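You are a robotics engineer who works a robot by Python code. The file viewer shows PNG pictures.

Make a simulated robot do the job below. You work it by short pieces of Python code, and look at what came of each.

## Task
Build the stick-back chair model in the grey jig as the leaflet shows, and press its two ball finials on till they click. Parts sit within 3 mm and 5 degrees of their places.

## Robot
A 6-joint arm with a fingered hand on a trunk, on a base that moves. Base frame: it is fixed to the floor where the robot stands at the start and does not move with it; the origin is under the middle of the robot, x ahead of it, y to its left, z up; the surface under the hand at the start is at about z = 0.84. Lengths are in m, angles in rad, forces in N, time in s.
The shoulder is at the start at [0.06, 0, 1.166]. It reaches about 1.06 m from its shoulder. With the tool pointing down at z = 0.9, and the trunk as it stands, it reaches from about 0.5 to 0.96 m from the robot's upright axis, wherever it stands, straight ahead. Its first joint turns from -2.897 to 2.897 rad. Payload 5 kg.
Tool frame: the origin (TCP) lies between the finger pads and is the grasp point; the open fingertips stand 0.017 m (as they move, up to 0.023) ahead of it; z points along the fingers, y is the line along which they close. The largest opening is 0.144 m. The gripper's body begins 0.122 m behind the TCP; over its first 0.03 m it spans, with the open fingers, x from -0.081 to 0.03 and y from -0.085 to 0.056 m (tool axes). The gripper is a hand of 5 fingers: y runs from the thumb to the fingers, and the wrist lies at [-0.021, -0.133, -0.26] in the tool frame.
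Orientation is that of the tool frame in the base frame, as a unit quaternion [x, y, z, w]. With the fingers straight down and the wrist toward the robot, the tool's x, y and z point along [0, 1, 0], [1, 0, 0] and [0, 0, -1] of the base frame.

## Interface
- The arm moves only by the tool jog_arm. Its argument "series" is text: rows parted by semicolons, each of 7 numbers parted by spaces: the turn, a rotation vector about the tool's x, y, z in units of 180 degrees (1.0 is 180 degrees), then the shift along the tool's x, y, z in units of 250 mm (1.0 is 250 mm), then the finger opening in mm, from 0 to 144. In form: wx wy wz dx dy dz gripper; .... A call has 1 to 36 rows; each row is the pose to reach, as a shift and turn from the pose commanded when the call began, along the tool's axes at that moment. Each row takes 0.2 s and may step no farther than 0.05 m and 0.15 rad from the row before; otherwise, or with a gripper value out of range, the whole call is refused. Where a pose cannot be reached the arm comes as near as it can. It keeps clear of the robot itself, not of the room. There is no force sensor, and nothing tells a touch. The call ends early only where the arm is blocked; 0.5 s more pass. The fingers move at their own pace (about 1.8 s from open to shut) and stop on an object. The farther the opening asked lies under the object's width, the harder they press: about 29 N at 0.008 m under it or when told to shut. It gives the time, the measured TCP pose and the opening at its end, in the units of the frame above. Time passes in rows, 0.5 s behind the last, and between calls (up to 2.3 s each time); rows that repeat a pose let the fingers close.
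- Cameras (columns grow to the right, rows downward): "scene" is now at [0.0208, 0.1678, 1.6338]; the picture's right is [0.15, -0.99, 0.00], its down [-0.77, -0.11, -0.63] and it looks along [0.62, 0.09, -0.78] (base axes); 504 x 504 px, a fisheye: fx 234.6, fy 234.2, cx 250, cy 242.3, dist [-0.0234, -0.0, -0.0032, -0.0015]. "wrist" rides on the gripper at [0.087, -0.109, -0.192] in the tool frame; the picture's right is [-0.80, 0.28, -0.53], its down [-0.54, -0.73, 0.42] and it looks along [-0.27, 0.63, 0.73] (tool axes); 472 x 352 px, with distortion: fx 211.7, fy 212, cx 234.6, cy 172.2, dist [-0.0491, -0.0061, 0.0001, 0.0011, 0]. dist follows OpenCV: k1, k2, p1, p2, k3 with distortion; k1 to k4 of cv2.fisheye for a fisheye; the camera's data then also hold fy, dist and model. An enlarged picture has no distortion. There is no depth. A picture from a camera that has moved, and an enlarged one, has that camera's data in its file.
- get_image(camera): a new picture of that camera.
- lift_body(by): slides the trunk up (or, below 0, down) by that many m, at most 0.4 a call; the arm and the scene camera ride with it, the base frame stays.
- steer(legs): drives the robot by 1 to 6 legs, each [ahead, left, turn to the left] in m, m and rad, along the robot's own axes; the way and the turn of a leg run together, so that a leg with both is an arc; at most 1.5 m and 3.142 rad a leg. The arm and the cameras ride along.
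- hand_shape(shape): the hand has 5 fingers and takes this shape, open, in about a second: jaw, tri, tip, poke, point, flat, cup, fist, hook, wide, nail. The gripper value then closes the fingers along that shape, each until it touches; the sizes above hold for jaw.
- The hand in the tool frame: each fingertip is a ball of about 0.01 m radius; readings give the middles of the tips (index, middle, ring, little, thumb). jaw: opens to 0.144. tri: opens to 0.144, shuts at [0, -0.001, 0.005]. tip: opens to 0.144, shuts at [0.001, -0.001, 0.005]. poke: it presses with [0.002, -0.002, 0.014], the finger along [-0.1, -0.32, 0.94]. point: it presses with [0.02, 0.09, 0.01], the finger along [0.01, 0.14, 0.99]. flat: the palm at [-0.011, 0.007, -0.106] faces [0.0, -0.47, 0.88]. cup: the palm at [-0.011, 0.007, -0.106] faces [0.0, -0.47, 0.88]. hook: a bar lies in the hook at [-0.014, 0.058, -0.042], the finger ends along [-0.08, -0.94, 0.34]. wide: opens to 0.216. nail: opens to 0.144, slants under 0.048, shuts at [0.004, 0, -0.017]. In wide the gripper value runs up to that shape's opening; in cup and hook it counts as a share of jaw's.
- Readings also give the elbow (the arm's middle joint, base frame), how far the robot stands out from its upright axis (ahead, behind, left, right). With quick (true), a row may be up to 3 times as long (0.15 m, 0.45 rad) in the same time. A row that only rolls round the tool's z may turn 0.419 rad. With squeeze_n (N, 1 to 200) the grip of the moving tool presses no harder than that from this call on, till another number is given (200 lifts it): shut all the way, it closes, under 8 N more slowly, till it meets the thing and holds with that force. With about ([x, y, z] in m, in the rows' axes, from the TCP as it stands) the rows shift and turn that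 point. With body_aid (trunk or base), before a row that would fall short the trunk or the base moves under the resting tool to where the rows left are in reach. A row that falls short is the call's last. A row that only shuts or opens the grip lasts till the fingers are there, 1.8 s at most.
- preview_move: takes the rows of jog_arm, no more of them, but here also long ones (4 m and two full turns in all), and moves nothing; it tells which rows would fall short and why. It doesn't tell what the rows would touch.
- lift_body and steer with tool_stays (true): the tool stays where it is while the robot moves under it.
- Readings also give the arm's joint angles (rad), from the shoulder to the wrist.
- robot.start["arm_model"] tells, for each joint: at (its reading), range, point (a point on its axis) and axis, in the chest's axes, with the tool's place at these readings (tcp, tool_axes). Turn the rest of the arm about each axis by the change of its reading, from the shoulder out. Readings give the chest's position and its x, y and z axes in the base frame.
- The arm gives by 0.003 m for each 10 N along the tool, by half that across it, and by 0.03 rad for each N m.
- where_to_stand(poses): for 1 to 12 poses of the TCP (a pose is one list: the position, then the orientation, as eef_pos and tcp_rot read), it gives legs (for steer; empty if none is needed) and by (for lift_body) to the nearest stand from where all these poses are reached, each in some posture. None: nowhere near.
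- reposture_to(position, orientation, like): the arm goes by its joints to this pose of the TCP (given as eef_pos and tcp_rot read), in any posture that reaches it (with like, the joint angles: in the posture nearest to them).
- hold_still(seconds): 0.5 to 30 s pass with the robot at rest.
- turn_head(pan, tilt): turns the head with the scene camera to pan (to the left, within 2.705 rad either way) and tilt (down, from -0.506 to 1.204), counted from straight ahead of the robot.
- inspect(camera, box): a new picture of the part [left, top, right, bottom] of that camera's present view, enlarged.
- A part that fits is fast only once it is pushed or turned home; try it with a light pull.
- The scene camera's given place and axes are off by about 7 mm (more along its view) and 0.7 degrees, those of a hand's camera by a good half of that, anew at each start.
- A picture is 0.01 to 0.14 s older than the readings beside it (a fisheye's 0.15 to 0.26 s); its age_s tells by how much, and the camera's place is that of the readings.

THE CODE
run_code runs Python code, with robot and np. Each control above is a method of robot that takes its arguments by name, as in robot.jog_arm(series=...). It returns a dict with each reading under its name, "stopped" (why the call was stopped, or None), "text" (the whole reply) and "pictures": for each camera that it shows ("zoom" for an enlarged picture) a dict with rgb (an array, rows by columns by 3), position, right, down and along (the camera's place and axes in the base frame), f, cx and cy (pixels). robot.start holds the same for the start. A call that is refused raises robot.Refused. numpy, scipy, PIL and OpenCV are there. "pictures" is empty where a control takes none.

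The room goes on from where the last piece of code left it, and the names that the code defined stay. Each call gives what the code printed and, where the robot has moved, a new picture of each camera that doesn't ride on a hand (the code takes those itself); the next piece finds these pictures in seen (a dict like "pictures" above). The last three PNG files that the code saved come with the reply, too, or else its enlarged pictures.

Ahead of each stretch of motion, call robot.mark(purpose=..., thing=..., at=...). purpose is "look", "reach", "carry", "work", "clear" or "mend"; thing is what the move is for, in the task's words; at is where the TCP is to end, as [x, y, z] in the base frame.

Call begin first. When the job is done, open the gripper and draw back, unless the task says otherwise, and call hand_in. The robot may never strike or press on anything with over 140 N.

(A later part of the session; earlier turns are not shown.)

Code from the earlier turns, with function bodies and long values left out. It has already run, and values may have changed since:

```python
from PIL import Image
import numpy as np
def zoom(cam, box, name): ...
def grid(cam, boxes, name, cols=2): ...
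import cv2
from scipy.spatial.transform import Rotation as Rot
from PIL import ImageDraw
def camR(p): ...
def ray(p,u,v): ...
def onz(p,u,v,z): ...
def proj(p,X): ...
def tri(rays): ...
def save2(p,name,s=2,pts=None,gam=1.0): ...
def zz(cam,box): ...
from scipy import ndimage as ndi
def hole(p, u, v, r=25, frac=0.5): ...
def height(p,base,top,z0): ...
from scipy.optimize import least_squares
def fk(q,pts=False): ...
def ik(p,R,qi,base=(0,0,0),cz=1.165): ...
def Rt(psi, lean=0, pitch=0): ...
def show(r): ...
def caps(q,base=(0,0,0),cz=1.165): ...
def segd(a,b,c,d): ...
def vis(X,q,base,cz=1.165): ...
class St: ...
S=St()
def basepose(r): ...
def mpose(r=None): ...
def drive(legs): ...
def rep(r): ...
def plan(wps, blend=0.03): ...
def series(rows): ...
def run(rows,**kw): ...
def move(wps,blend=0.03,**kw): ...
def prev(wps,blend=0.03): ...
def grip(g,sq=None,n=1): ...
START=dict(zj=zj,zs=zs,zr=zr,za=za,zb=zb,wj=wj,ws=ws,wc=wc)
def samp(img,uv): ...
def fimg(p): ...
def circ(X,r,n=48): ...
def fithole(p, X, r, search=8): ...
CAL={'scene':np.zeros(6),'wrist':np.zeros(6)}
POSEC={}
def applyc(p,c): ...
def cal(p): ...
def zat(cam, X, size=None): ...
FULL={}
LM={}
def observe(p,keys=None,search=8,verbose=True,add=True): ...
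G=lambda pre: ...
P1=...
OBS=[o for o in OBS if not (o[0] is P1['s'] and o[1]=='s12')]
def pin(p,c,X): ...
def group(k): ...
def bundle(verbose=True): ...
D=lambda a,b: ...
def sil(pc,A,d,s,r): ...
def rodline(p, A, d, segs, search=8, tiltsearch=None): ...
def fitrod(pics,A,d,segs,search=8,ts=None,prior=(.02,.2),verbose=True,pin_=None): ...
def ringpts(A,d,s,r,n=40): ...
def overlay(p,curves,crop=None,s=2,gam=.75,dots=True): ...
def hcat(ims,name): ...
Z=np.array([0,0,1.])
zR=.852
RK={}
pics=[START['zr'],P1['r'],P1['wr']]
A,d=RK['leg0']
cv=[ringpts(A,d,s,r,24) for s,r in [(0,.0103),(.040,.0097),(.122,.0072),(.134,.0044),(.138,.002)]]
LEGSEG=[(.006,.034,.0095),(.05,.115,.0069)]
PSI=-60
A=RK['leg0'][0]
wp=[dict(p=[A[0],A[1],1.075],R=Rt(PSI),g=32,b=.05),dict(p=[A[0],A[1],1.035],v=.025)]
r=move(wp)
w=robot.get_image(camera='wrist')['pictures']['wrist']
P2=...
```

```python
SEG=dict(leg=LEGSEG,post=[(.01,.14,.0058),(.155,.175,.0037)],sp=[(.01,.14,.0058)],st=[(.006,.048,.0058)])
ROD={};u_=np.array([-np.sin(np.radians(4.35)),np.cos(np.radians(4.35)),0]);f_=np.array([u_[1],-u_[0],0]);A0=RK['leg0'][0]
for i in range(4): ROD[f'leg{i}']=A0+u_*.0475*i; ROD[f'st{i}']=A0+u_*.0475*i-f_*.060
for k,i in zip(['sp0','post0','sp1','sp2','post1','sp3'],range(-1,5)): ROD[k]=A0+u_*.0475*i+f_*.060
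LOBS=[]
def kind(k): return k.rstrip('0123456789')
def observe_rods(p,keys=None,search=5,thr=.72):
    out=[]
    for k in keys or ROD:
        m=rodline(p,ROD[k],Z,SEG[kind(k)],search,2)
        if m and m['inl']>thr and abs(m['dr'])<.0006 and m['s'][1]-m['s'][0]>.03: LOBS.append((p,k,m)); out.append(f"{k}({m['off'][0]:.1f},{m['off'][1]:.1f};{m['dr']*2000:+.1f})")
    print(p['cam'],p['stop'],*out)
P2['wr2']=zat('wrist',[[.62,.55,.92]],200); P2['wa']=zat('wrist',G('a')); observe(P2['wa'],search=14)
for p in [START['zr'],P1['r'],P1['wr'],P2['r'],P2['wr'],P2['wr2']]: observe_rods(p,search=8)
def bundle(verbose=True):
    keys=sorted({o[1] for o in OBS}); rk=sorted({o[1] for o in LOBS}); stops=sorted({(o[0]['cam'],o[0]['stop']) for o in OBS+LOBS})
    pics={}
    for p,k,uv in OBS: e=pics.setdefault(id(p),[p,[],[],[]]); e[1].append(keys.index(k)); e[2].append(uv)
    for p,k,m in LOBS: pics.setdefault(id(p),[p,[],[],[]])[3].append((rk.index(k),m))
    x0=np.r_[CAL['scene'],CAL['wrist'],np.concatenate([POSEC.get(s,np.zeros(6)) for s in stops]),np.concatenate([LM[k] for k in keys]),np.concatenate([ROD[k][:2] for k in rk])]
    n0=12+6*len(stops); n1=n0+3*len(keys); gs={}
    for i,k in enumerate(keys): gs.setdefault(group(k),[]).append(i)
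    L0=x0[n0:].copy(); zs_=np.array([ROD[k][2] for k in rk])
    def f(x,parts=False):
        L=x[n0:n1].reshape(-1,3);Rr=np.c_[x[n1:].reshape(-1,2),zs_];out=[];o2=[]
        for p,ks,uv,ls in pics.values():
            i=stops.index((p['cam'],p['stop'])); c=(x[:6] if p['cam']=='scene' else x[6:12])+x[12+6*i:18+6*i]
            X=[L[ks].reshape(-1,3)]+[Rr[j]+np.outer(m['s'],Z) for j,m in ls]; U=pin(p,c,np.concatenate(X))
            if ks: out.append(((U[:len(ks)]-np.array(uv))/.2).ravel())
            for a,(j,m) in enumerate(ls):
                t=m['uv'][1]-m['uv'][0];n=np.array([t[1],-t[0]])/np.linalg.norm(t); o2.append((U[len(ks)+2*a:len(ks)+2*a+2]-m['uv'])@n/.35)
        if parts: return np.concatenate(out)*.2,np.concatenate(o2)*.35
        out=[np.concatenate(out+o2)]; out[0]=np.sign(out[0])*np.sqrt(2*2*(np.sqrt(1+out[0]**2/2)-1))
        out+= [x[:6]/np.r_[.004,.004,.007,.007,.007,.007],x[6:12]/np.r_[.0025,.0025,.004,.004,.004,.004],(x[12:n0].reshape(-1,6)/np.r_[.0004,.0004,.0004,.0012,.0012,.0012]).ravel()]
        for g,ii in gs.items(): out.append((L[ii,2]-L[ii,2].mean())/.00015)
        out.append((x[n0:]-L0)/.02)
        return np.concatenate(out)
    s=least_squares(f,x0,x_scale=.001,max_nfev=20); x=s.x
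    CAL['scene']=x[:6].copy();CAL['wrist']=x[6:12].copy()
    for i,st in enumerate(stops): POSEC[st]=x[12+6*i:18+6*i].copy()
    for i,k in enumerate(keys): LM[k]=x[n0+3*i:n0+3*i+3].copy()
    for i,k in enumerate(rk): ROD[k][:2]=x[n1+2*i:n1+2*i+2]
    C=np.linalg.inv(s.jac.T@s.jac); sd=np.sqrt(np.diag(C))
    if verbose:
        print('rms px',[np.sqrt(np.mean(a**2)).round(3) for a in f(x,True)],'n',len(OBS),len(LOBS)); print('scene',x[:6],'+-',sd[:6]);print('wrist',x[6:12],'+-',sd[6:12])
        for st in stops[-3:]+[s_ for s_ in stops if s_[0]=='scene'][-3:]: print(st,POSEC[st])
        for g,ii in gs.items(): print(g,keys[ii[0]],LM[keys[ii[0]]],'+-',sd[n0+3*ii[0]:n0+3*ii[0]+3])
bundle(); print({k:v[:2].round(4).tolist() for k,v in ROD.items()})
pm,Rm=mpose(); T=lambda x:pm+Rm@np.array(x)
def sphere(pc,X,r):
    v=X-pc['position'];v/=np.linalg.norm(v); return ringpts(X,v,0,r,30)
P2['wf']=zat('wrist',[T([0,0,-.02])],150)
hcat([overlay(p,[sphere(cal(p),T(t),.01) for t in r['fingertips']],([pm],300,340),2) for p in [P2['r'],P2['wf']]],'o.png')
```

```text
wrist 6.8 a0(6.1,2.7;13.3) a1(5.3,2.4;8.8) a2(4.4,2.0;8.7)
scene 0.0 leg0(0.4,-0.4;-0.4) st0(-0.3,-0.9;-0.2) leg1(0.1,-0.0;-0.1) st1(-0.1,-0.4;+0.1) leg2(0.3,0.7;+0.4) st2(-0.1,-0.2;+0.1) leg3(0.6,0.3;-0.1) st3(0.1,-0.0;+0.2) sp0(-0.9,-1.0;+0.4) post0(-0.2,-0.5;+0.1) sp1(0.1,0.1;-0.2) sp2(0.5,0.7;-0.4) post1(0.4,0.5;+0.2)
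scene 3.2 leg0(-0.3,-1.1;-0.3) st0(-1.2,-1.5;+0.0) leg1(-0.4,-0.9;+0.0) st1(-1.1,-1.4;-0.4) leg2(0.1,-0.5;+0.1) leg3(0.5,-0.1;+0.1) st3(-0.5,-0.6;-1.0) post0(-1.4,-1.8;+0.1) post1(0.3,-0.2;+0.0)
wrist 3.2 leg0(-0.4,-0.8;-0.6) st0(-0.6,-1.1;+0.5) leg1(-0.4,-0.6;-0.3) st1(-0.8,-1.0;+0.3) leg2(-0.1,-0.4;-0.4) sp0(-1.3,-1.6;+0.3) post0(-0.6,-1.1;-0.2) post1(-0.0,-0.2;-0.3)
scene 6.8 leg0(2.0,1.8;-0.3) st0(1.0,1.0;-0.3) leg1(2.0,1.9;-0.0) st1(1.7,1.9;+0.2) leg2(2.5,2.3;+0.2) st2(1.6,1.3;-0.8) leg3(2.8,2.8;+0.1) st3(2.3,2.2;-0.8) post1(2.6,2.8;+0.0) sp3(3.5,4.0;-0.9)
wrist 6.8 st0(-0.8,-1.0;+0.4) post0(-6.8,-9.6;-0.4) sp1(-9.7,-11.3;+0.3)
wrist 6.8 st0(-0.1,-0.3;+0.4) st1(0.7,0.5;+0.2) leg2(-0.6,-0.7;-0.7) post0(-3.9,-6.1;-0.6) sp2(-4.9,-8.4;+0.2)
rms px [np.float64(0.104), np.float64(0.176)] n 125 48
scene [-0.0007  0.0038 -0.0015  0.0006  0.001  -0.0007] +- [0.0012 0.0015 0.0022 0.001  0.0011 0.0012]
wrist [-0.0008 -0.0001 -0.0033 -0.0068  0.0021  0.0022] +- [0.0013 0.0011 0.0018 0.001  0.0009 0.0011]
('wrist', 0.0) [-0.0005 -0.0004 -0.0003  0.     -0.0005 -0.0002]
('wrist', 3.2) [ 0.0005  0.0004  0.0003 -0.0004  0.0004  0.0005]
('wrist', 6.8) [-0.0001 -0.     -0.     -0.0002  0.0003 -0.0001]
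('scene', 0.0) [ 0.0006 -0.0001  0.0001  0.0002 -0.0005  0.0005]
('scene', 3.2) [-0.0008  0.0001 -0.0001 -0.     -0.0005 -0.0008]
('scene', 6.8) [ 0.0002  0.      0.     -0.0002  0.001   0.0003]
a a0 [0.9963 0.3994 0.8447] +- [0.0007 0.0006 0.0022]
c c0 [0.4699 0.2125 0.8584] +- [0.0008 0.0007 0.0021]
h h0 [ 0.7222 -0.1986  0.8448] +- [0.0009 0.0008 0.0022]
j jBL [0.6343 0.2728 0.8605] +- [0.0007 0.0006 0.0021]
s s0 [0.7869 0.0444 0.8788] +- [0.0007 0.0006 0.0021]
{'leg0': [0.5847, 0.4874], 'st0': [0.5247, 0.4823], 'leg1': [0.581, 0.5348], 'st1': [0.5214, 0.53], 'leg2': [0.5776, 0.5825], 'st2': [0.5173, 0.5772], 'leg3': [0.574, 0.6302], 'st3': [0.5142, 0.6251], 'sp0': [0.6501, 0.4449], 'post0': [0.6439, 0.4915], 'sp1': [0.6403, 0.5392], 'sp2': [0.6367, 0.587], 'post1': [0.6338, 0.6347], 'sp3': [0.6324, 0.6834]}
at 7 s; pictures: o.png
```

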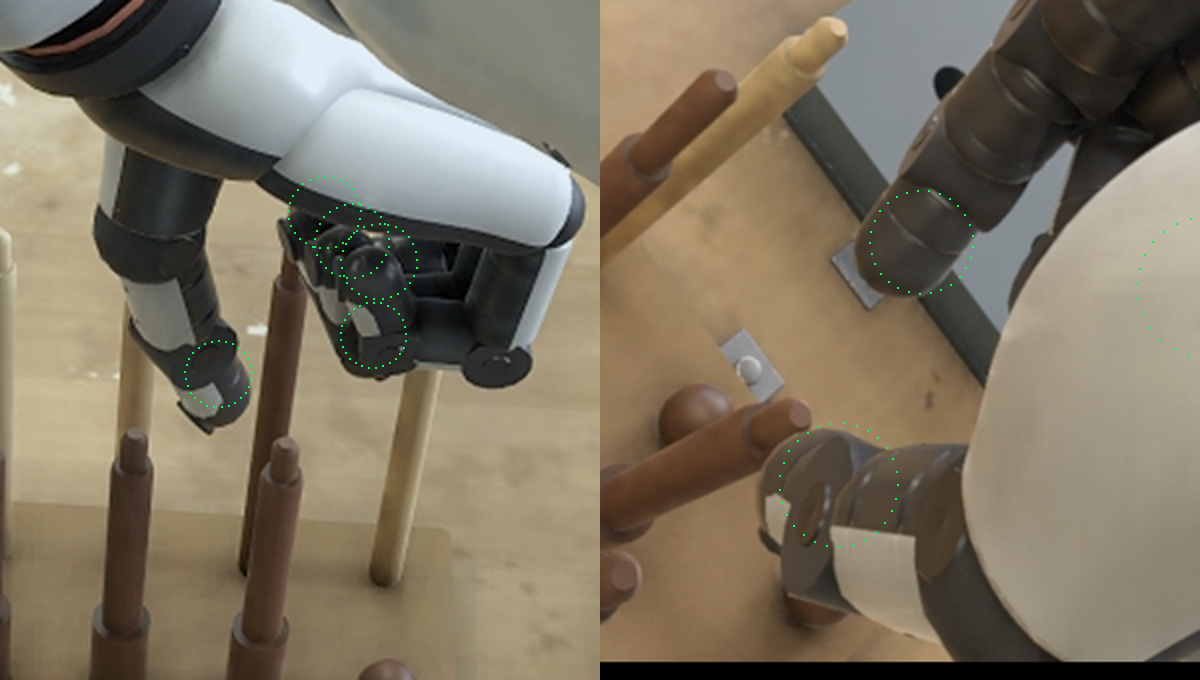

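```python
def crop_px(p,X,w,h,u,v,s=2):
    uv=proj(cal(p),X); c=(uv.min(0)+uv.max(0))/2; l,t=int(c[0]-w/2),int(c[1]-h/2); return (u+.5)/s-.5+l,(v+.5)/s-.5+t
def toolplane(p,uv,x):
    o,d=ray(cal(p),*uv); o=Rm.T@(o-pm); d=Rm.T@d; return o+d*(x-o[0])/d[0]
for nm,(u,v),x in [('thumb IP -',(215,363),-.012),('thumb nail end',(205,428),0),('thumb MCP back',(97,230),0),('thumb prox back',(130,325),0),('little PIP',(497,368),-.072),('little DIP',(375,362),-.066),('little MCP',(578,205),-.07)]:
    print(nm,toolplane(P2['r'],crop_px(P2['r'],[pm],300,340,u,v),x))
for nm,(u,v),x in [('thumb IP +',(815,515),.012),('idx DIP',(935,128),.013),('idx PIP',(1020,5),.016),('idx tip',(903,252),0),('thumb MCP',(940,520),.016),('mid DIP',(1040,245),-.003)]:
    print(nm,toolplane(P2['wf'],crop_px(P2['wf'],[pm],300,340,u-600,v),x))
print(toolplane(FULL['wrist'],(590/2,265/2),.012))
HAND=[([0,-.025,.011],[0,-.032,-.01],.011),([0,-.032,-.01],[0,-.05,-.05],.014),([0,-.05,-.05],[0,-.045,-.1],.02),([0,.024,.012],[.002,.04,-.012],.011),([.002,.04,-.012],[.005,.056,-.04],.0125),([.005,.056,-.04],[.009,.05,-.095],.0125)]
def clear(p,R,rods,hand=None):
    out={}
    for k,(a,b,rr) in rods.items(): out[k]=round(1000*min(segd(p+R@np.array(u),p+R@np.array(v),a,b)-r_-rr for u,v,r_ in (hand or HAND)),1)
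    return out
HT=dict(leg=(.124,.138,.0069,.0042),post=(.147,.184,.0058,.0037),sp=(.147,.163,.0058,.0037),st=(.054,.066,.0058,.0037))
def rodcaps(keys):
    o={}
    for k in keys:
        h=HT[kind(k)];o[k]=(ROD[k],ROD[k]+Z*(h[0]-.003),h[2]);o[k+'t']=(ROD[k],ROD[k]+Z*(h[1]-.003),h[3])
    return o
for psi in [-65,-60,-55,-50,-45]:
    print(psi,clear(ROD['leg0']+Z*.124,Rt(psi),rodcaps(['leg1','post0','sp0'])),clear(ROD['leg1']+Z*.124,Rt(psi),rodcaps(['post0'])))
```

```text
thumb IP - [-0.012  -0.0353 -0.0165]
thumb nail end [-0.     -0.0299  0.0273]
thumb MCP back [ 0.     -0.0699 -0.0722]
thumb prox back [ 0.     -0.0579 -0.0295]
little PIP [-0.072   0.0195 -0.0538]
little DIP [-0.066  -0.0161 -0.064 ]
little MCP [-0.07    0.035  -0.1082]
thumb IP + [ 0.012  -0.042  -0.0169]
idx DIP [ 0.013   0.0355 -0.0124]
idx PIP [ 0.016   0.0495 -0.0374]
idx tip [0.     0.0251 0.0128]
thumb MCP [ 0.016  -0.0528 -0.0613]
mid DIP [-0.003   0.0099 -0.0336]
[ 0.012   0.0482 -0.0976]
-65 {'leg1': np.float64(3.7), 'leg1t': np.float64(1.8), 'post0': np.float64(38.2), 'post0t': np.float64(40.3), 'sp0': np.float64(23.4), 'sp0t': np.float64(21.7)} {'post0': np.float64(21.0), 'post0t': np.float64(18.3)}
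-60 {'leg1': np.float64(5.7), 'leg1t': np.float64(4.4), 'post0': np.float64(34.9), 'post0t': np.float64(37.0), 'sp0': np.float64(19.7), 'sp0t': np.float64(17.3)} {'post0': np.float64(17.4), 'post0t': np.float64(14.2)}
-55 {'leg1': np.float64(8.0), 'leg1t': np.float64(7.2), 'post0': np.float64(31.4), 'post0t': np.float64(33.5), 'sp0': np.float64(16.4), 'sp0t': np.float64(13.2)} {'post0': np.float64(14.2), 'post0t': np.float64(10.5)}
-50 {'leg1': np.float64(10.4), 'leg1t': np.float64(10.0), 'post0': np.float64(27.8), 'post0t': np.float64(29.4), 'sp0': np.float64(13.6), 'sp0t': np.float64(9.8)} {'post0': np.float64(11.6), 'post0t': np.float64(7.2)}
-45 {'leg1': np.float64(12.9), 'leg1t': np.float64(12.9), 'post0': np.float64(23.9), 'post0t': np.float64(24.9), 'sp0': np.float64(11.6), 'sp0t': np.float64(7.3)} {'post0': np.float64(9.9), 'post0t': np.float64(4.9)}
at 7 s; pictures: none, as the robot has not moved
```

```python
for k in ROD: ROD[k][2]=.8532
PINCH=np.array([.0005,-.001,0])
def bias(): return mpose()[0]-S.p
R=Rt(-53); tgt=ROD['leg0']*[1,1,0]+[0,0,.975]-R@PINCH-bias()
r=move([dict(p=tgt+[0,0,.04],R=R,v=.02,b=.01),dict(p=tgt,v=.02)])
def views(X,ws=110,ss=None):
    return zat('scene',X,ss),zat('wrist',X,ws)
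a,b=views([ROD['leg0']+Z*.09])
r=grip(0,sq=12); print(r['fingertips'])
c,d=views([ROD['leg0']+Z*.09])
hcat([overlay(a,[],([ROD['leg0']+Z*.1],220,260),2),overlay(c,[],([ROD['leg0']+Z*.1],220,260),2)],'o.png')
hcat([overlay(b,[],None,1),overlay(d,[],None,1)],'o2.png')
print(ROD['leg0'])
for pp in [(a,b),(c,d)]: fitrod(pp,ROD['leg0'],Z,[(.006,.034,.0095),(.05,.1,.0069)],search=8,ts=6)
```

```text
t 8.2 pos [0.5847 0.4881 0.9763] err mm [ 0.1  1.5 -0.4] rot err [-0.0063 -0.     -0.0029] w 0.0313 stop None
  tips [-0.0003, 0.0251, 0.0064] [0.0005, -0.0269, 0.0044] q [-0.517, 0.367, 0.0, 1.936, -1.133, 1.108, 1.693] chest [-0.0008, 0.3335, 1.1651]
t 9.9 pos [0.5847 0.4881 0.9767] err mm [0.1 1.5 0. ] rot err [-0.0038 -0.0013 -0.0029] w 0.0109 stop None
  tips [0.0007, 0.0125, 0.0054] [0.0, -0.0156, 0.0042] q [-0.517, 0.367, 0.0, 1.936, -1.131, 1.108, 1.693] chest [-0.0008, 0.3334, 1.1651]
[[0.0007, 0.0125, 0.0054], [-0.0116, -0.0055, -0.0763], [-0.0353, -0.0096, -0.0857], [-0.0504, -0.0101, -0.0939], [0.0, -0.0156, 0.0042]]
[0.5847 0.4874 0.8532]
rod [0.5854 0.4889 0.8532] tilt deg [ 0.17 -0.13] res mm [ 0. -0.  0.  0.] [s dD-0.4 in0.83 off2.1,1.9] [w dD-0.7 in0.37 off1.9,3.5]
rod [0.5856 0.4893 0.8532] tilt deg [-0.21 -0.48] res mm [ 0. -0.  0. -0.] [s dD-0.6 in0.74 off2.7,1.7] [w dD-0.6 in0.37 off2.2,1.7]
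at 10 s; pictures: scene, o.png, o2.png
```

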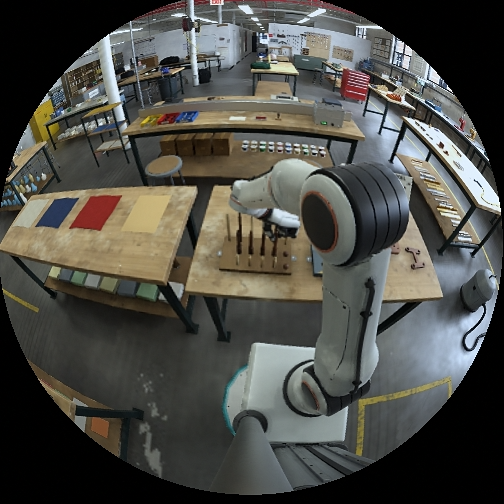

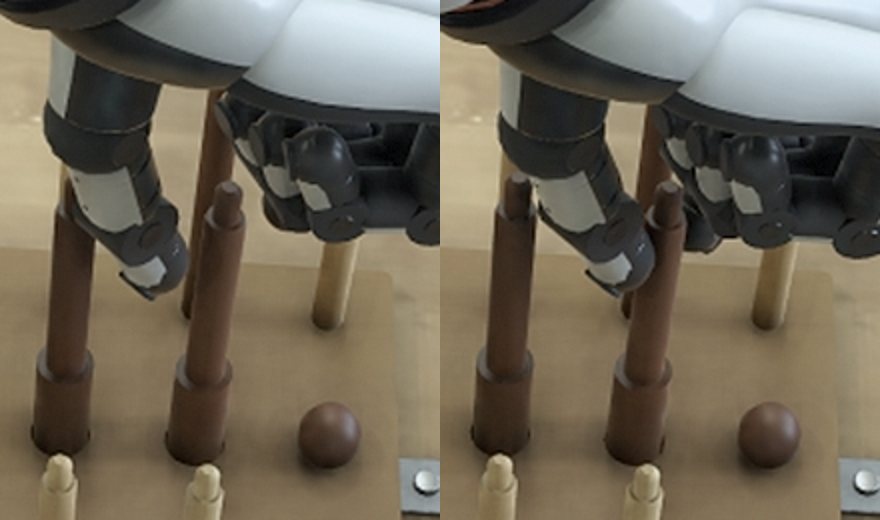

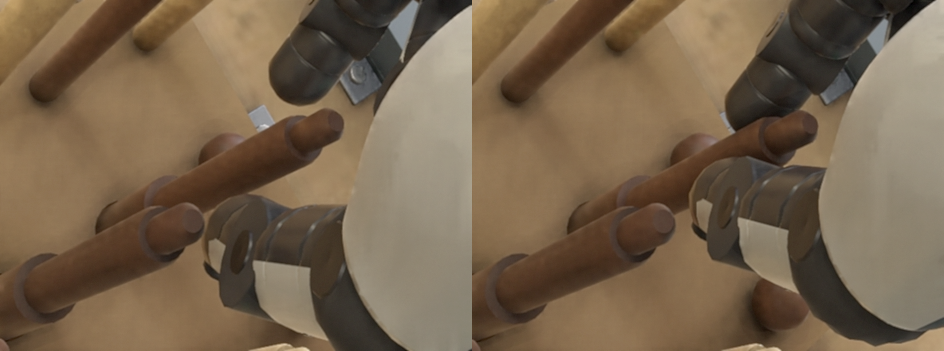

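```python
H=LM['jBR']; tgt=np.r_[H[:2],1.009]-R@PINCH
robot.mark(purpose='carry',thing='first leg',at=[H[0],H[1],0.98])
p0=S.p.copy()
r=move([dict(p=p0+[0,0,.025],v=.012,b=0),dict(p=p0+[0,0,.075],v=.03,b=.025),dict(p=tgt+[0,0,.035],b=.025),dict(p=tgt,v=.015)])
a,b=views([H+Z*.04],100)
b2=zat('wrist',G('j'),150)
for p in (a,b,b2): observe(p,[k for k in LM if k[0] in 'jcs'],search=10)
hcat([overlay(a,[],None,2)],'o.png');hcat([overlay(b,[],None,2)],'o2.png');hcat([overlay(b2,[],None,2)],'o3.png')
```

```text
t 13.9 pos [0.6409 0.191  1.0091] err mm [ 0.6 -1.2  0.1] rot err [-0.0038 -0.0013 -0.0029] w 0.0108 stop None
  tips [0.0007, 0.0125, 0.0054] [0.0, -0.0156, 0.0042] q [0.106, 0.291, 0.0, 1.95, -1.061, 0.719, 1.302] chest [0.0007, 0.3319, 1.1652]
scene 13.9 jBL(-1.5,-0.5;20.6) jFL(-1.6,-0.4;20.5) jFR(-1.5,-0.5;20.6) s2(-1.3,-0.6;8.3) s6(-1.2,-0.5;9.5) s8(-1.3,-0.5;8.3) s10(-1.4,-0.5;9.5) s12(-1.4,-0.5;8.3) c0(-1.7,-0.6;8.7) c1(-1.7,-0.6;8.7) c2(-1.7,-0.6;8.6) c3(-1.6,-0.6;8.6) c4(-1.7,-0.7;8.6)
wrist 13.9 
wrist 13.9 jBL(4.1,-0.6;20.3) jFL(4.3,-0.6;20.4) jFR(3.1,-0.5;20.3)
at 14 s; pictures: scene, o.png, o2.png, o3.png
```

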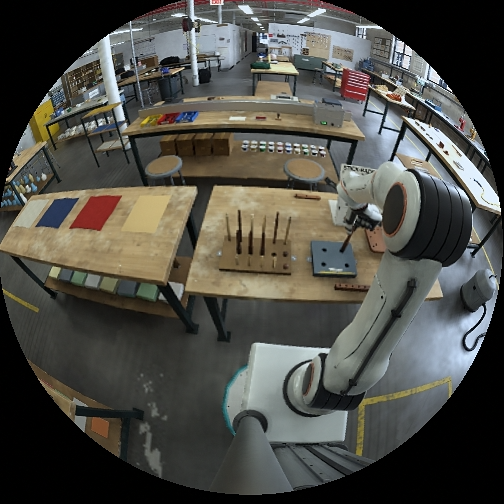

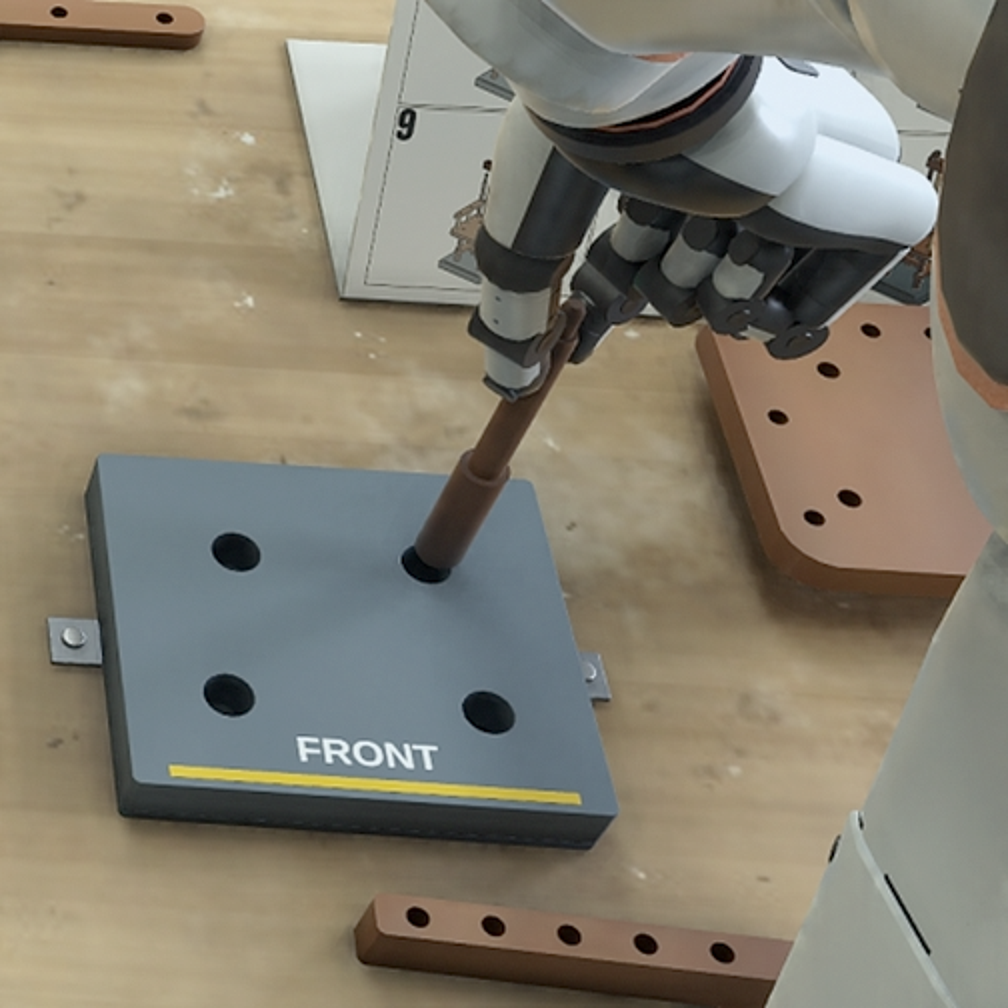

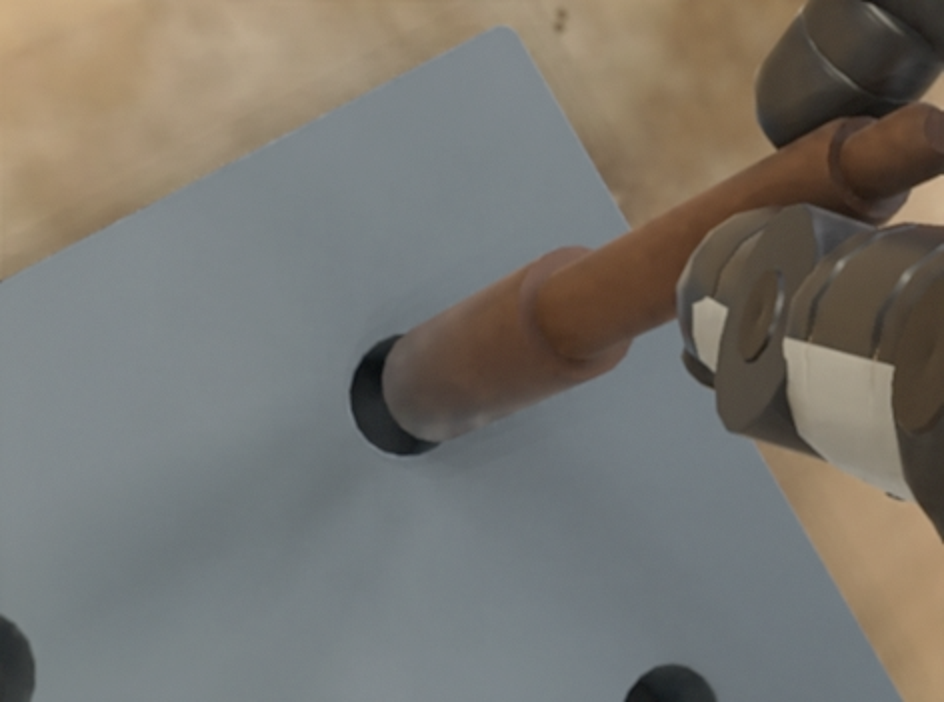

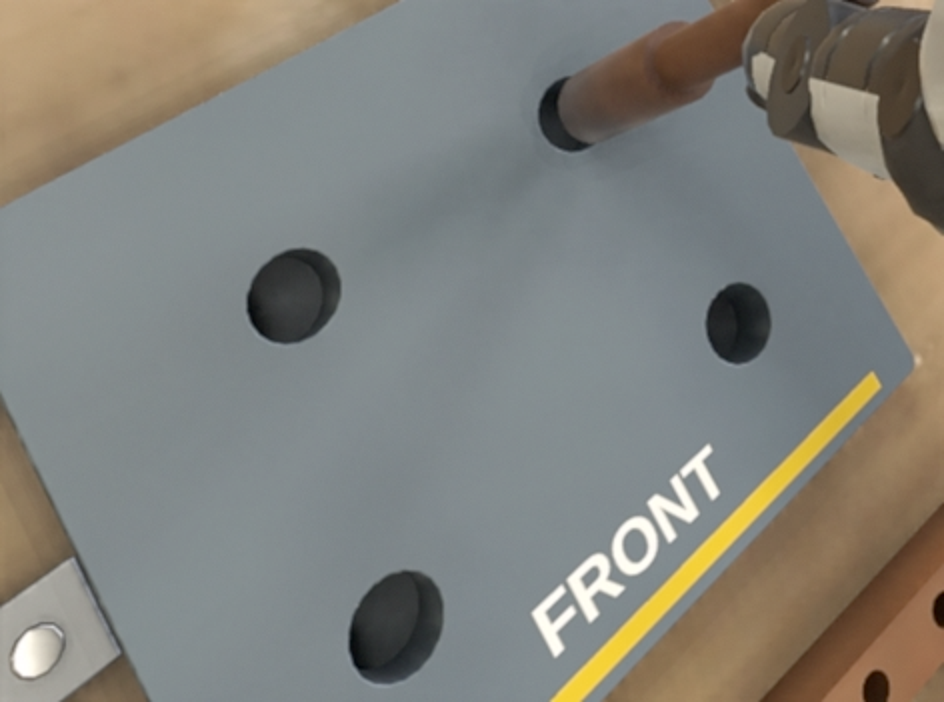

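```python
def localize(cam,stop=None,verbose=True):
    stop=S.last['time'] if stop is None else stop
    ob=[o for o in OBS if o[0]['cam']==cam and o[0]['stop']==stop]; lo=[o for o in LOBS if o[0]['cam']==cam and o[0]['stop']==stop]
    if not ob and not lo: print(cam,'no landmarks'); return
    def f(x,raw=False):
        c=CAL[cam]+x; out=[(pin(p,c,LM[k][None])[0]-uv)/.2 for p,k,uv in ob]
        for p,k,m in lo:
            t=m['uv'][1]-m['uv'][0];n=np.array([t[1],-t[0]])/np.linalg.norm(t); out.append((pin(p,c,ROD[k]+np.outer(m['s'],Z))-m['uv'])@n/.4)
        o=np.concatenate(out)
        if raw: return o*.2
        return np.r_[np.sign(o)*np.sqrt(2*4*(np.sqrt(1+o**2/4)-1)),x/np.r_[.001,.001,.0007,.0015,.0015,.0015]]
    x=least_squares(f,np.zeros(6),x_scale=.001).x; POSEC[(cam,stop)]=x
    if verbose: print(' loc',cam,len(ob),len(lo),x,'rms',np.sqrt(np.mean(f(x,True)**2)).round(2),'max',np.abs(f(x,True)).max().round(2))
localize('scene');localize('wrist')
LF=[(.006,.05,.0095),(.065,.10,.0069)]
A,d,ms=fitrod([a,b],H+Z*.009,Z,LF,search=10,ts=8)
A,d,ms=fitrod([a,b],A,d,LF,search=3,ts=2)
print('offset at hole plane mm',(A+d*(H[2]-A[2])/d[2]-H)*1000)
cv=[ringpts(A,d,s,r_,24) for s,r_ in [(0,.0095),(.054,.0095),(.138,.0069),(.152,.002)]]+[circ(H,.0103,30)]
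hcat([overlay(a,cv,([A,A+.15*d],120,180),4),overlay(b,cv,([A+.02*d,A+.14*d],340,220),3)],'o.png')
```

```text
loc scene 13 0 [ 0.0013  0.0001 -0.     -0.0004 -0.     -0.    ] rms 0.06 max 0.12
 loc wrist 3 0 [-0.0015  0.0001 -0.0002 -0.0002 -0.0006  0.0005] rms 0.08 max 0.11
rod [0.6399 0.1918 0.8695] tilt deg [-0.63 -0.09] res mm [-0. -0.  0. -0.] [s dD-0.0 in1.00 off-2.0,-2.9] [w dD+0.3 in0.58 off-0.7,-4.8]
rod [0.6399 0.1918 0.8695] tilt deg [-0.64 -0.09] res mm [-0.  0.  0. -0.] [s dD-0.1 in1.00 off0.0,-0.0] [w dD+0.5 in0.60 off0.0,-0.0]
offset at hole plane mm [-0.1527 -1.5278  0.    ]
at 14 s; pictures: o.png
```

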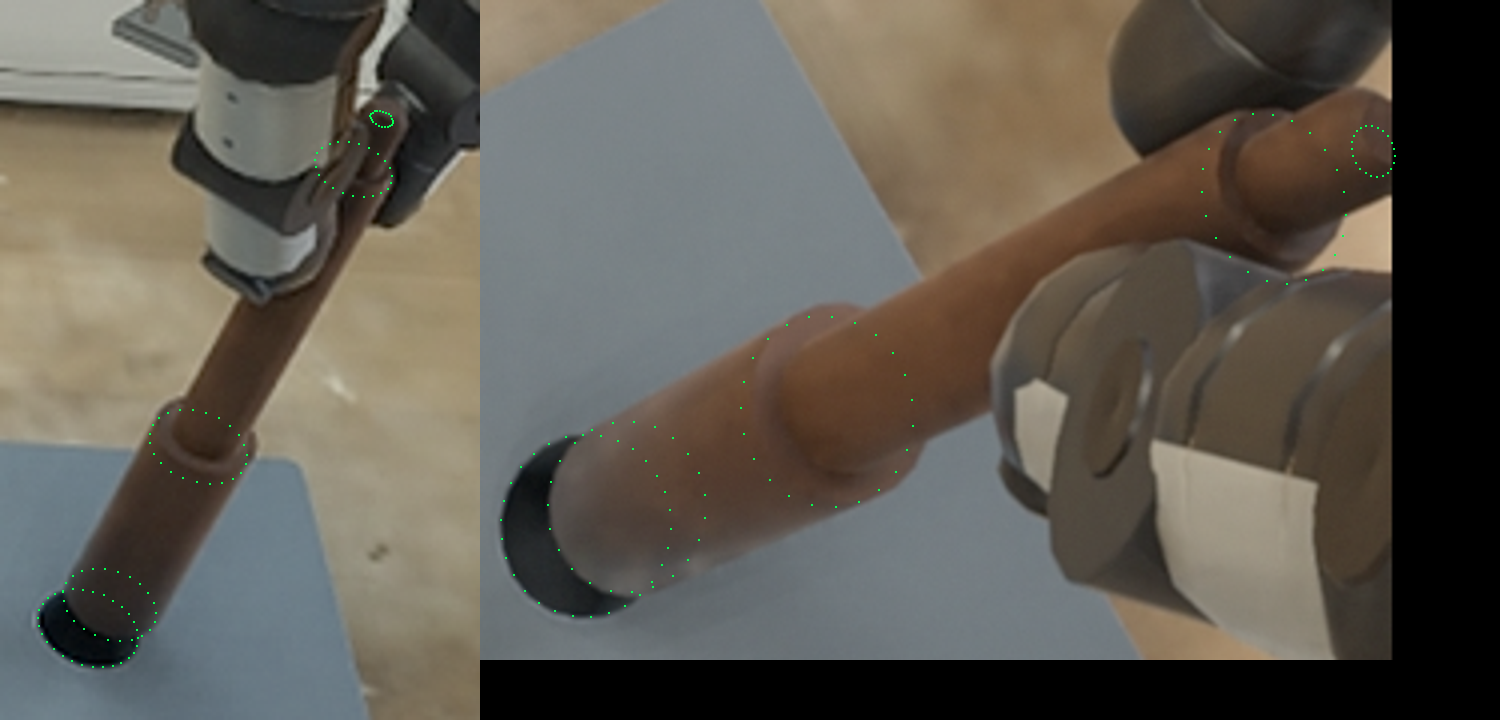

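```python
def occl(pc,X,capsl):
    # True where the sight line from the camera to X passes through a capsule
    out=np.zeros(len(X),bool);o=pc['position']
    for a_,b_,rr in capsl:
        for t in np.linspace(0,1,8):
            c=a_+(b_-a_)*t; v=X-o; L=np.linalg.norm(v,axis=1); v=v/L[:,None]; s=v@(c-o)
            out|=(s<L-.002)&(np.linalg.norm(c-o-s[:,None]*v,axis=1)<rr)
    return out
def handcaps():
    pm,Rm=mpose(); ti=np.array(S.last['fingertips'][0]);tt=np.array(S.last['fingertips'][4]); T=lambda x:pm+Rm@np.array(x)
    return [(T(tt+[0,0,.009]),T(tt+[0,-.011,-.02]),.013),(T(tt+[0,-.011,-.02]),T([0,-.05,-.06]),.017),(T([0,-.05,-.06]),T([0,-.04,-.11]),.028),(T(ti+[0,0,.007]),T(ti+[0,.011,-.019]),.012),(T(ti+[0,.011,-.019]),T([.004,.045,-.04]),.014),(T([-.015,.01,-.04]),T([-.06,-.01,-.06]),.018),(T([-.015,.04,-.04]),T([-.065,.02,-.055]),.018)]
def limg(p):
    if '_l' not in p:
        l=cv2.cvtColor(p['rgb'].astype(np.float32)/255,cv2.COLOR_RGB2Lab)*np.array([2.5,5,5],np.float32); p['_l']=ndi.gaussian_filter(l,(.7,.7,0))
    return p['_l']
def rodline(p,A,d,segs,search=8,tiltsearch=None,occ=None):
    pc=cal(p); img=limg(p); Hh,W=img.shape[:2]
    s=np.concatenate([np.arange(a,b,.0012) for a,b,r in segs]); r=np.concatenate([np.full(len(np.arange(a,b,.0012)),r) for a,b,r in segs])
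    X=A+s[:,None]*d; v=X-pc['position']; v=v-(v@d)[:,None]*d; dist=np.linalg.norm(v,axis=1)[:,None]; e=v/dist; nn=np.cross(d,e); k=r[:,None]/dist; c=np.sqrt(1-k*k)
    E3=np.r_[X+r[:,None]*(nn*c-e*k),X+r[:,None]*(-nn*c-e*k)]; E=proj(pc,E3); s2=np.r_[s,s]; C=proj(pc,np.r_[X,X])
    ok=(E.min(1)>4)&(E[:,0]<W-5)&(E[:,1]<Hh-5)
    if occ is None: occ=handcaps() if p['stop']==S.last['time'] else []
    ok&=~occl(pc,E3,occ)
    if ok.sum()<12: return None
    E,C,s2=E[ok],C[ok],s2[ok]; i0,i1=s2.argmin(),s2.argmax(); t=C[i1]-C[i0]; ln=np.linalg.norm(t); t/=ln; n=np.array([t[1],-t[0]])
    sg=np.sign((E-C)@n); w=((C-C[i0])@t)/ln; ts=search if tiltsearch is None else tiltsearch
    o=np.arange(-search-ts-5,search+ts+5.01,.25)
    g=np.linalg.norm(np.gradient(samp(img,E[:,None]+o[None,:,None]*n),axis=1),axis=2)*4; cg=np.sqrt(np.minimum(g,20)); best=(-1,0,0); ar=np.arange(len(w))
    for a in np.arange(-search,search+.1,.5):
        for b in a+np.arange(-ts,ts+.1,.5):
            k=np.clip(np.round((a+(b-a)*w-o[0])*4).astype(int),0,len(o)-1); sc=cg[ar,k].mean()
            if sc>best[0]: best=(sc,a,b)
    x=np.array([best[1],best[2],0.]); M=np.c_[1-w,w,sg]
    for it in range(3):
        pred=M@x; m=np.abs(o[None]-pred[:,None])<(2.0 if it==0 else 1.5); gm=g*m; k=gm.argmax(1); mx=gm.max(1)
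        ww=np.clip(g-.7*mx[:,None],0,None)*(np.abs(o[None]-o[k][:,None])<1.3); off=(ww*o).sum(1)/(ww.sum(1)+1e-9)
        w0=np.clip(mx/12,0,1); wt=w0.copy()
        for _ in range(5):
            x=np.linalg.lstsq(np.r_[M*wt[:,None],[[0,0,1.5]]],np.r_[off*wt,0],rcond=None)[0]; res=off-M@x; wt=w0/(1+(res/.4)**2)**.5
    depth=(A+d*s2.mean()-pc['position'])@pc['along']
    return dict(p=p,uv=np.array([C[i0]+x[0]*n,C[i1]+x[1]*n]),s=(s2[i0],s2[i1]),dr=x[2]*depth/p['f'],inl=float((np.abs(res)<.5).mean()),off=x[:2],mmpx=1000*depth/p['f'])
LF=[(.003,.053,.0095),(.068,.137,.0069)]
A,d,ms=fitrod([a,b],A,d,LF,search=6,ts=6)
off=A+d*(H[2]-A[2])/d[2]-H; print('offset',off*1000)
hcat([overlay(b2,[circ(LM[k]-Z*.02,.0103,30) for k in ['jBL','jFL','jFR']],None,2)],'o3.png')
A1=A-off*[1,1,0]-[0,0,.006]
r=move([dict(p=S.p-off*[1,1,0]-[0,0,.006],v=.006)])
def look_leg(H,A,d,keys='jcs',search=8,ts=5,show=True):
    a,b=views([H+Z*.05],110); b2=zat('wrist',G('j'),150)
    for p in (a,b,b2): observe(p,[k for k in LM if k[0] in keys],search=10,verbose=False)
    localize('scene');localize('wrist')
    A,d,ms=fitrod([a,b],A,d,LF,search=search,ts=ts)
    off=A+d*(H[2]-A[2])/d[2]-H; print('offset at rim mm',off[:2]*1000)
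    cv=[ringpts(A,d,s,r_,24) for s,r_ in [(0,.0095),(.056,.0095),(.140,.0069),(.153,.002)]]+[circ(H,.0103,30)]
    if show: hcat([overlay(a,cv,([A,A+.15*d],120,180),3),overlay(b,cv,([A+.0*d,A+.14*d],340,260),2)],'o.png')
    return A,d,off*[1,1,0]
A,d,off=look_leg(H,A1,d)
```

```text
rod [0.6398 0.1917 0.8695] tilt deg [-0.46 -0.06] res mm [-0.  0. -0.  0.] [s dD+0.0 in0.98 off-0.2,0.2] [w dD+0.6 in0.60 off-0.2,1.5]
offset [-0.2588 -1.6307  0.    ]
t 14.7 pos [0.6397 0.1935 1.0019] err mm [-0.9 -0.3 -1.1] rot err [-0.0038 -0.0013 -0.0029] w 0.0107 stop None
  tips [0.0007, 0.0125, 0.0054] [0.0, -0.0156, 0.0042] q [0.103, 0.3, 0.0, 1.953, -1.073, 0.712, 1.325] chest [0.0007, 0.3319, 1.1652]
 loc scene 13 0 [ 0.0011  0.0003 -0.0002 -0.0004  0.0001 -0.0002] rms 0.06 max 0.16
 loc wrist 3 0 [-0.0008 -0.0002 -0.0008 -0.0007 -0.0003  0.0004] rms 0.07 max 0.12
rod [0.64   0.1929 0.8635] tilt deg [-0.6   0.06] res mm [-0.  0.  0. -0.] [s dD+0.0 in0.98 off-0.4,-0.3] [w dD+0.6 in0.59 off-0.2,-1.5]
offset at rim mm [-0.1328 -0.3681]
at 15 s; pictures: scene, o3.png, o.png
```

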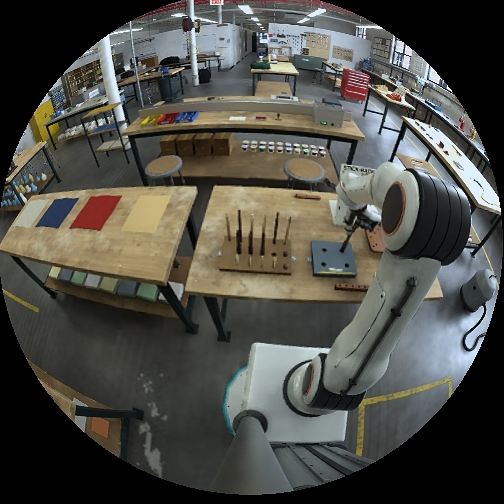

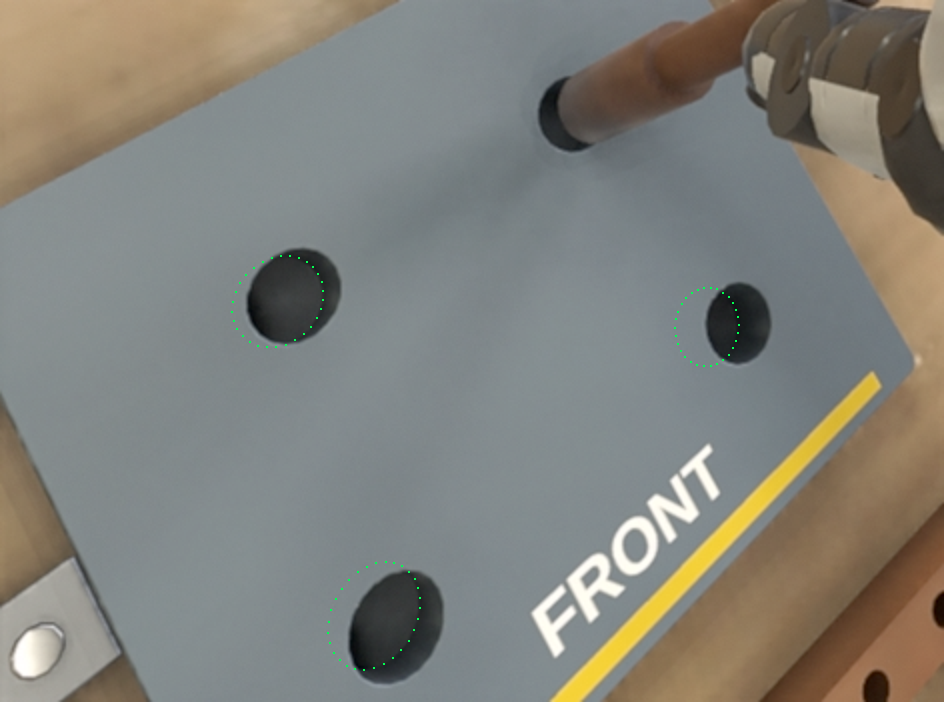

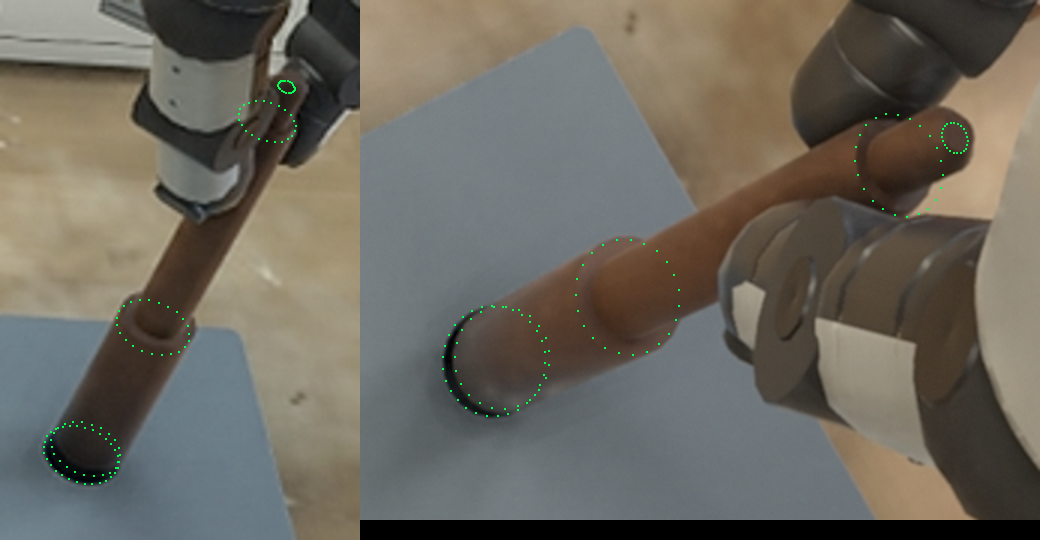

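```python
r=move([dict(p=S.p-off-[0,0,.004],v=.004,b=0),dict(p=S.p-off-[0,0,.0235],v=.006)])
A,d,off=look_leg(H,H-Z*.02,d)
```

```text
t 16.0 pos [0.641  0.1946 0.9792] err mm [ 0.3  0.4 -0.3] rot err [-0.0038 -0.0013 -0.0029] w 0.0107 stop None
  tips [0.0007, 0.0125, 0.0054] [0.0, -0.0156, 0.0042] q [0.101, 0.34, 0.0, 1.967, -1.124, 0.677, 1.412] chest [0.0009, 0.3319, 1.1652]
 loc scene 13 0 [ 0.0009  0.0004 -0.0003 -0.0004  0.0002 -0.0002] rms 0.06 max 0.15
 loc wrist 2 0 [-0.0005  0.0007 -0.0015 -0.0014 -0.0003 -0.0003] rms 0.09 max 0.14
rod [0.6399 0.1935 0.8405] tilt deg [-0.44  0.52] res mm [-0.  0. -0. -0.] [s dD-0.0 in0.85 off0.2,1.8] [w dD+0.5 in0.51 off-0.5,0.4]
offset at rim mm [-0.3422  0.4128]
at 16 s; pictures: scene, o.png
```

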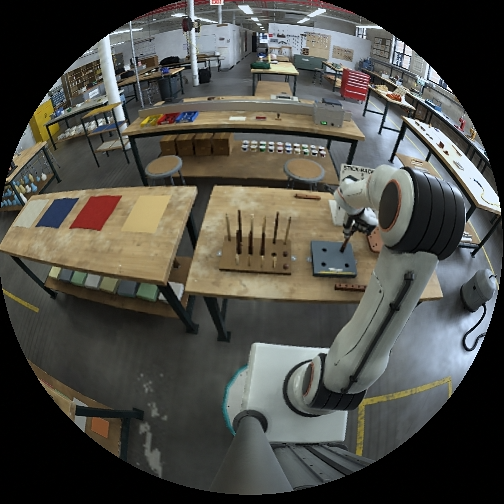

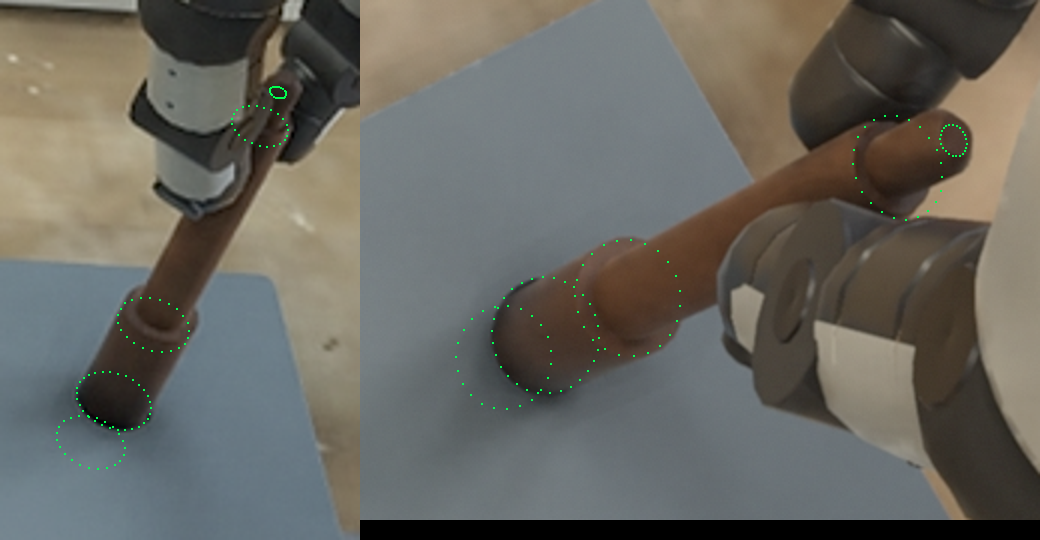

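```python
# tool pose from the wrist camera's corrected pose
WLOG=[]
def wristlog():
    p=FULL['wrist']; pm,Rm=mpose(); WLOG.append((Rm.T@(p['position']-pm),Rot.from_matrix(Rm.T@camR(p)).as_rotvec()))
wristlog()
for p,rr in [(P2['wr'],None)]: pass
print(WLOG)
CAMT=WLOG[0][0].copy();CAMR=Rot.from_rotvec(WLOG[0][1]).as_matrix()
def hpose(p=None):
    p=p or FULL['wrist']; q=applyc(p,POSEC.get(('wrist',p['stop']),np.zeros(6))); Rh=camR(q)@CAMR.T
    return q['position']-Rh@CAMT,Rh
ph,Rh=hpose(); At=Rh.T@(A-ph); dt=Rh.T@d; print('pinch in tool',At+dt*(.008-At[2])/dt[2],dt,'hand',ph,'cmd',S.p)
robot.mark(purpose='clear',thing='first leg',at=list(S.p+[0,0,.055]))
grip(32)
def pick_rod(key,psi,zg,zh,g=32,name='leg',lean=0,via=None):
    R=Rt(psi,lean); tgt=np.r_[ROD[key][:2],zg]-R@PINCH
    robot.mark(purpose='reach',thing=name,at=list(tgt))
    wp=[dict(p=np.r_[S.p[:2],S.p[2]+.025],v=.025,b=0),dict(p=np.r_[S.p[:2],max(zh,S.p[2]+.05)],b=.025)]+(via or [])+[dict(p=np.r_[tgt[:2],zh],R=R,g=g,b=.02),dict(p=tgt+[0,0,.03],v=.025,b=0),dict(p=tgt,v=.018)]
    return move(wp)
r=pick_rod('leg1',-53,.9755,1.065,name='second leg')
del ROD['leg0']; LOBS=[o for o in LOBS if o[1]!='leg0']
def look_pick(key,show=True):
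    a=zat('scene',[[.59,.55,.92]]); b=zat('wrist',[ROD[key]+Z*.08],110); b2=zat('wrist',[ROD[key]+[.02,.04,.03]],200)
    for p in (a,b2): observe_rods(p,[k for k in ROD],search=6,thr=.7)
    localize('scene');localize('wrist'); wristlog()
    ph,Rh=hpose(); e=ROD[key]-(ph+Rh@PINCH); e[2]=0; print('rod - pinch mm (base)',e*1000,'tool',Rh.T@e*1000,'hand z',ph[2])
    if show: hcat([overlay(a,[],([ph-Z*.03],260,260),2),overlay(b,[],None,1)],'o.png')
    return e
e=look_pick('leg1'); print(WLOG)
```

```text
[(array([ 0.0853, -0.1068, -0.1892]), array([-0.6104,  0.795 ,  2.4823]))]
pinch in tool [-0.0019  0.0005  0.008 ] [-0.0024 -0.0095 -1.    ] hand [0.6401 0.1963 0.9796] cmd [0.6407 0.1942 0.9795]
t 17.7 pos [0.6399 0.1934 0.9802] err mm [-0.8 -0.8  0.7] rot err [-0.0038 -0.0013 -0.0029] w 0.0327 stop None
  tips [0.0003, 0.0257, 0.0055] [-0.0007, -0.0269, 0.004] q [0.101, 0.339, 0.0, 1.967, -1.124, 0.675, 1.41] chest [0.0007, 0.3319, 1.1652]
t 22.0 pos [0.5826 0.5346 0.9751] err mm [ 1.4  0.9 -0.4] rot err [-0.0038 -0.0013 -0.0029] w 0.0325 stop None
  tips [0.0016, 0.0254, 0.0063] [-0.0007, -0.0269, 0.004] q [-0.6, 0.419, 0.0, 1.859, -1.119, 1.183, 1.7] chest [-0.0002, 0.3333, 1.1647]
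scene 22.0 st0(2.7,3.0;+0.4) leg1(2.5,2.3;-0.3) st1(2.3,2.7;+0.2) leg2(2.0,2.0;+0.0) st2(2.8,3.4;+0.0) leg3(2.0,1.8;+0.1) st3(2.0,2.0;-0.8) post1(1.8,2.2;-0.2) sp3(1.3,1.9;-0.6)
wrist 22.0 st1(2.1,2.1;+0.2) st2(2.0,2.3;+0.7) post0(1.8,2.5;-0.6) sp2(2.4,3.2;+0.1) post1(1.0,1.6;-0.1) sp3(-4.2,-5.7;+0.0)
 loc scene 0 9 [ 0.0009  0.0005 -0.0003 -0.0012  0.0006 -0.0011] rms 0.17 max 0.53
 loc wrist 0 6 [ 0.0002  0.0023 -0.0006  0.0024 -0.0013 -0.0017] rms 0.41 max 0.66
rod - pinch mm (base) [ 0.8402 -3.3979  0.    ] tool [-1.3757  3.2185  0.0231] hand z 0.9762570834478876
[(array([ 0.0853, -0.1068, -0.1892]), array([-0.6104,  0.795 ,  2.4823])), (array([ 0.0856, -0.109 , -0.1905]), array([-0.6103,  0.7987,  2.4817]))]
at 22 s; pictures: scene, o.png
```

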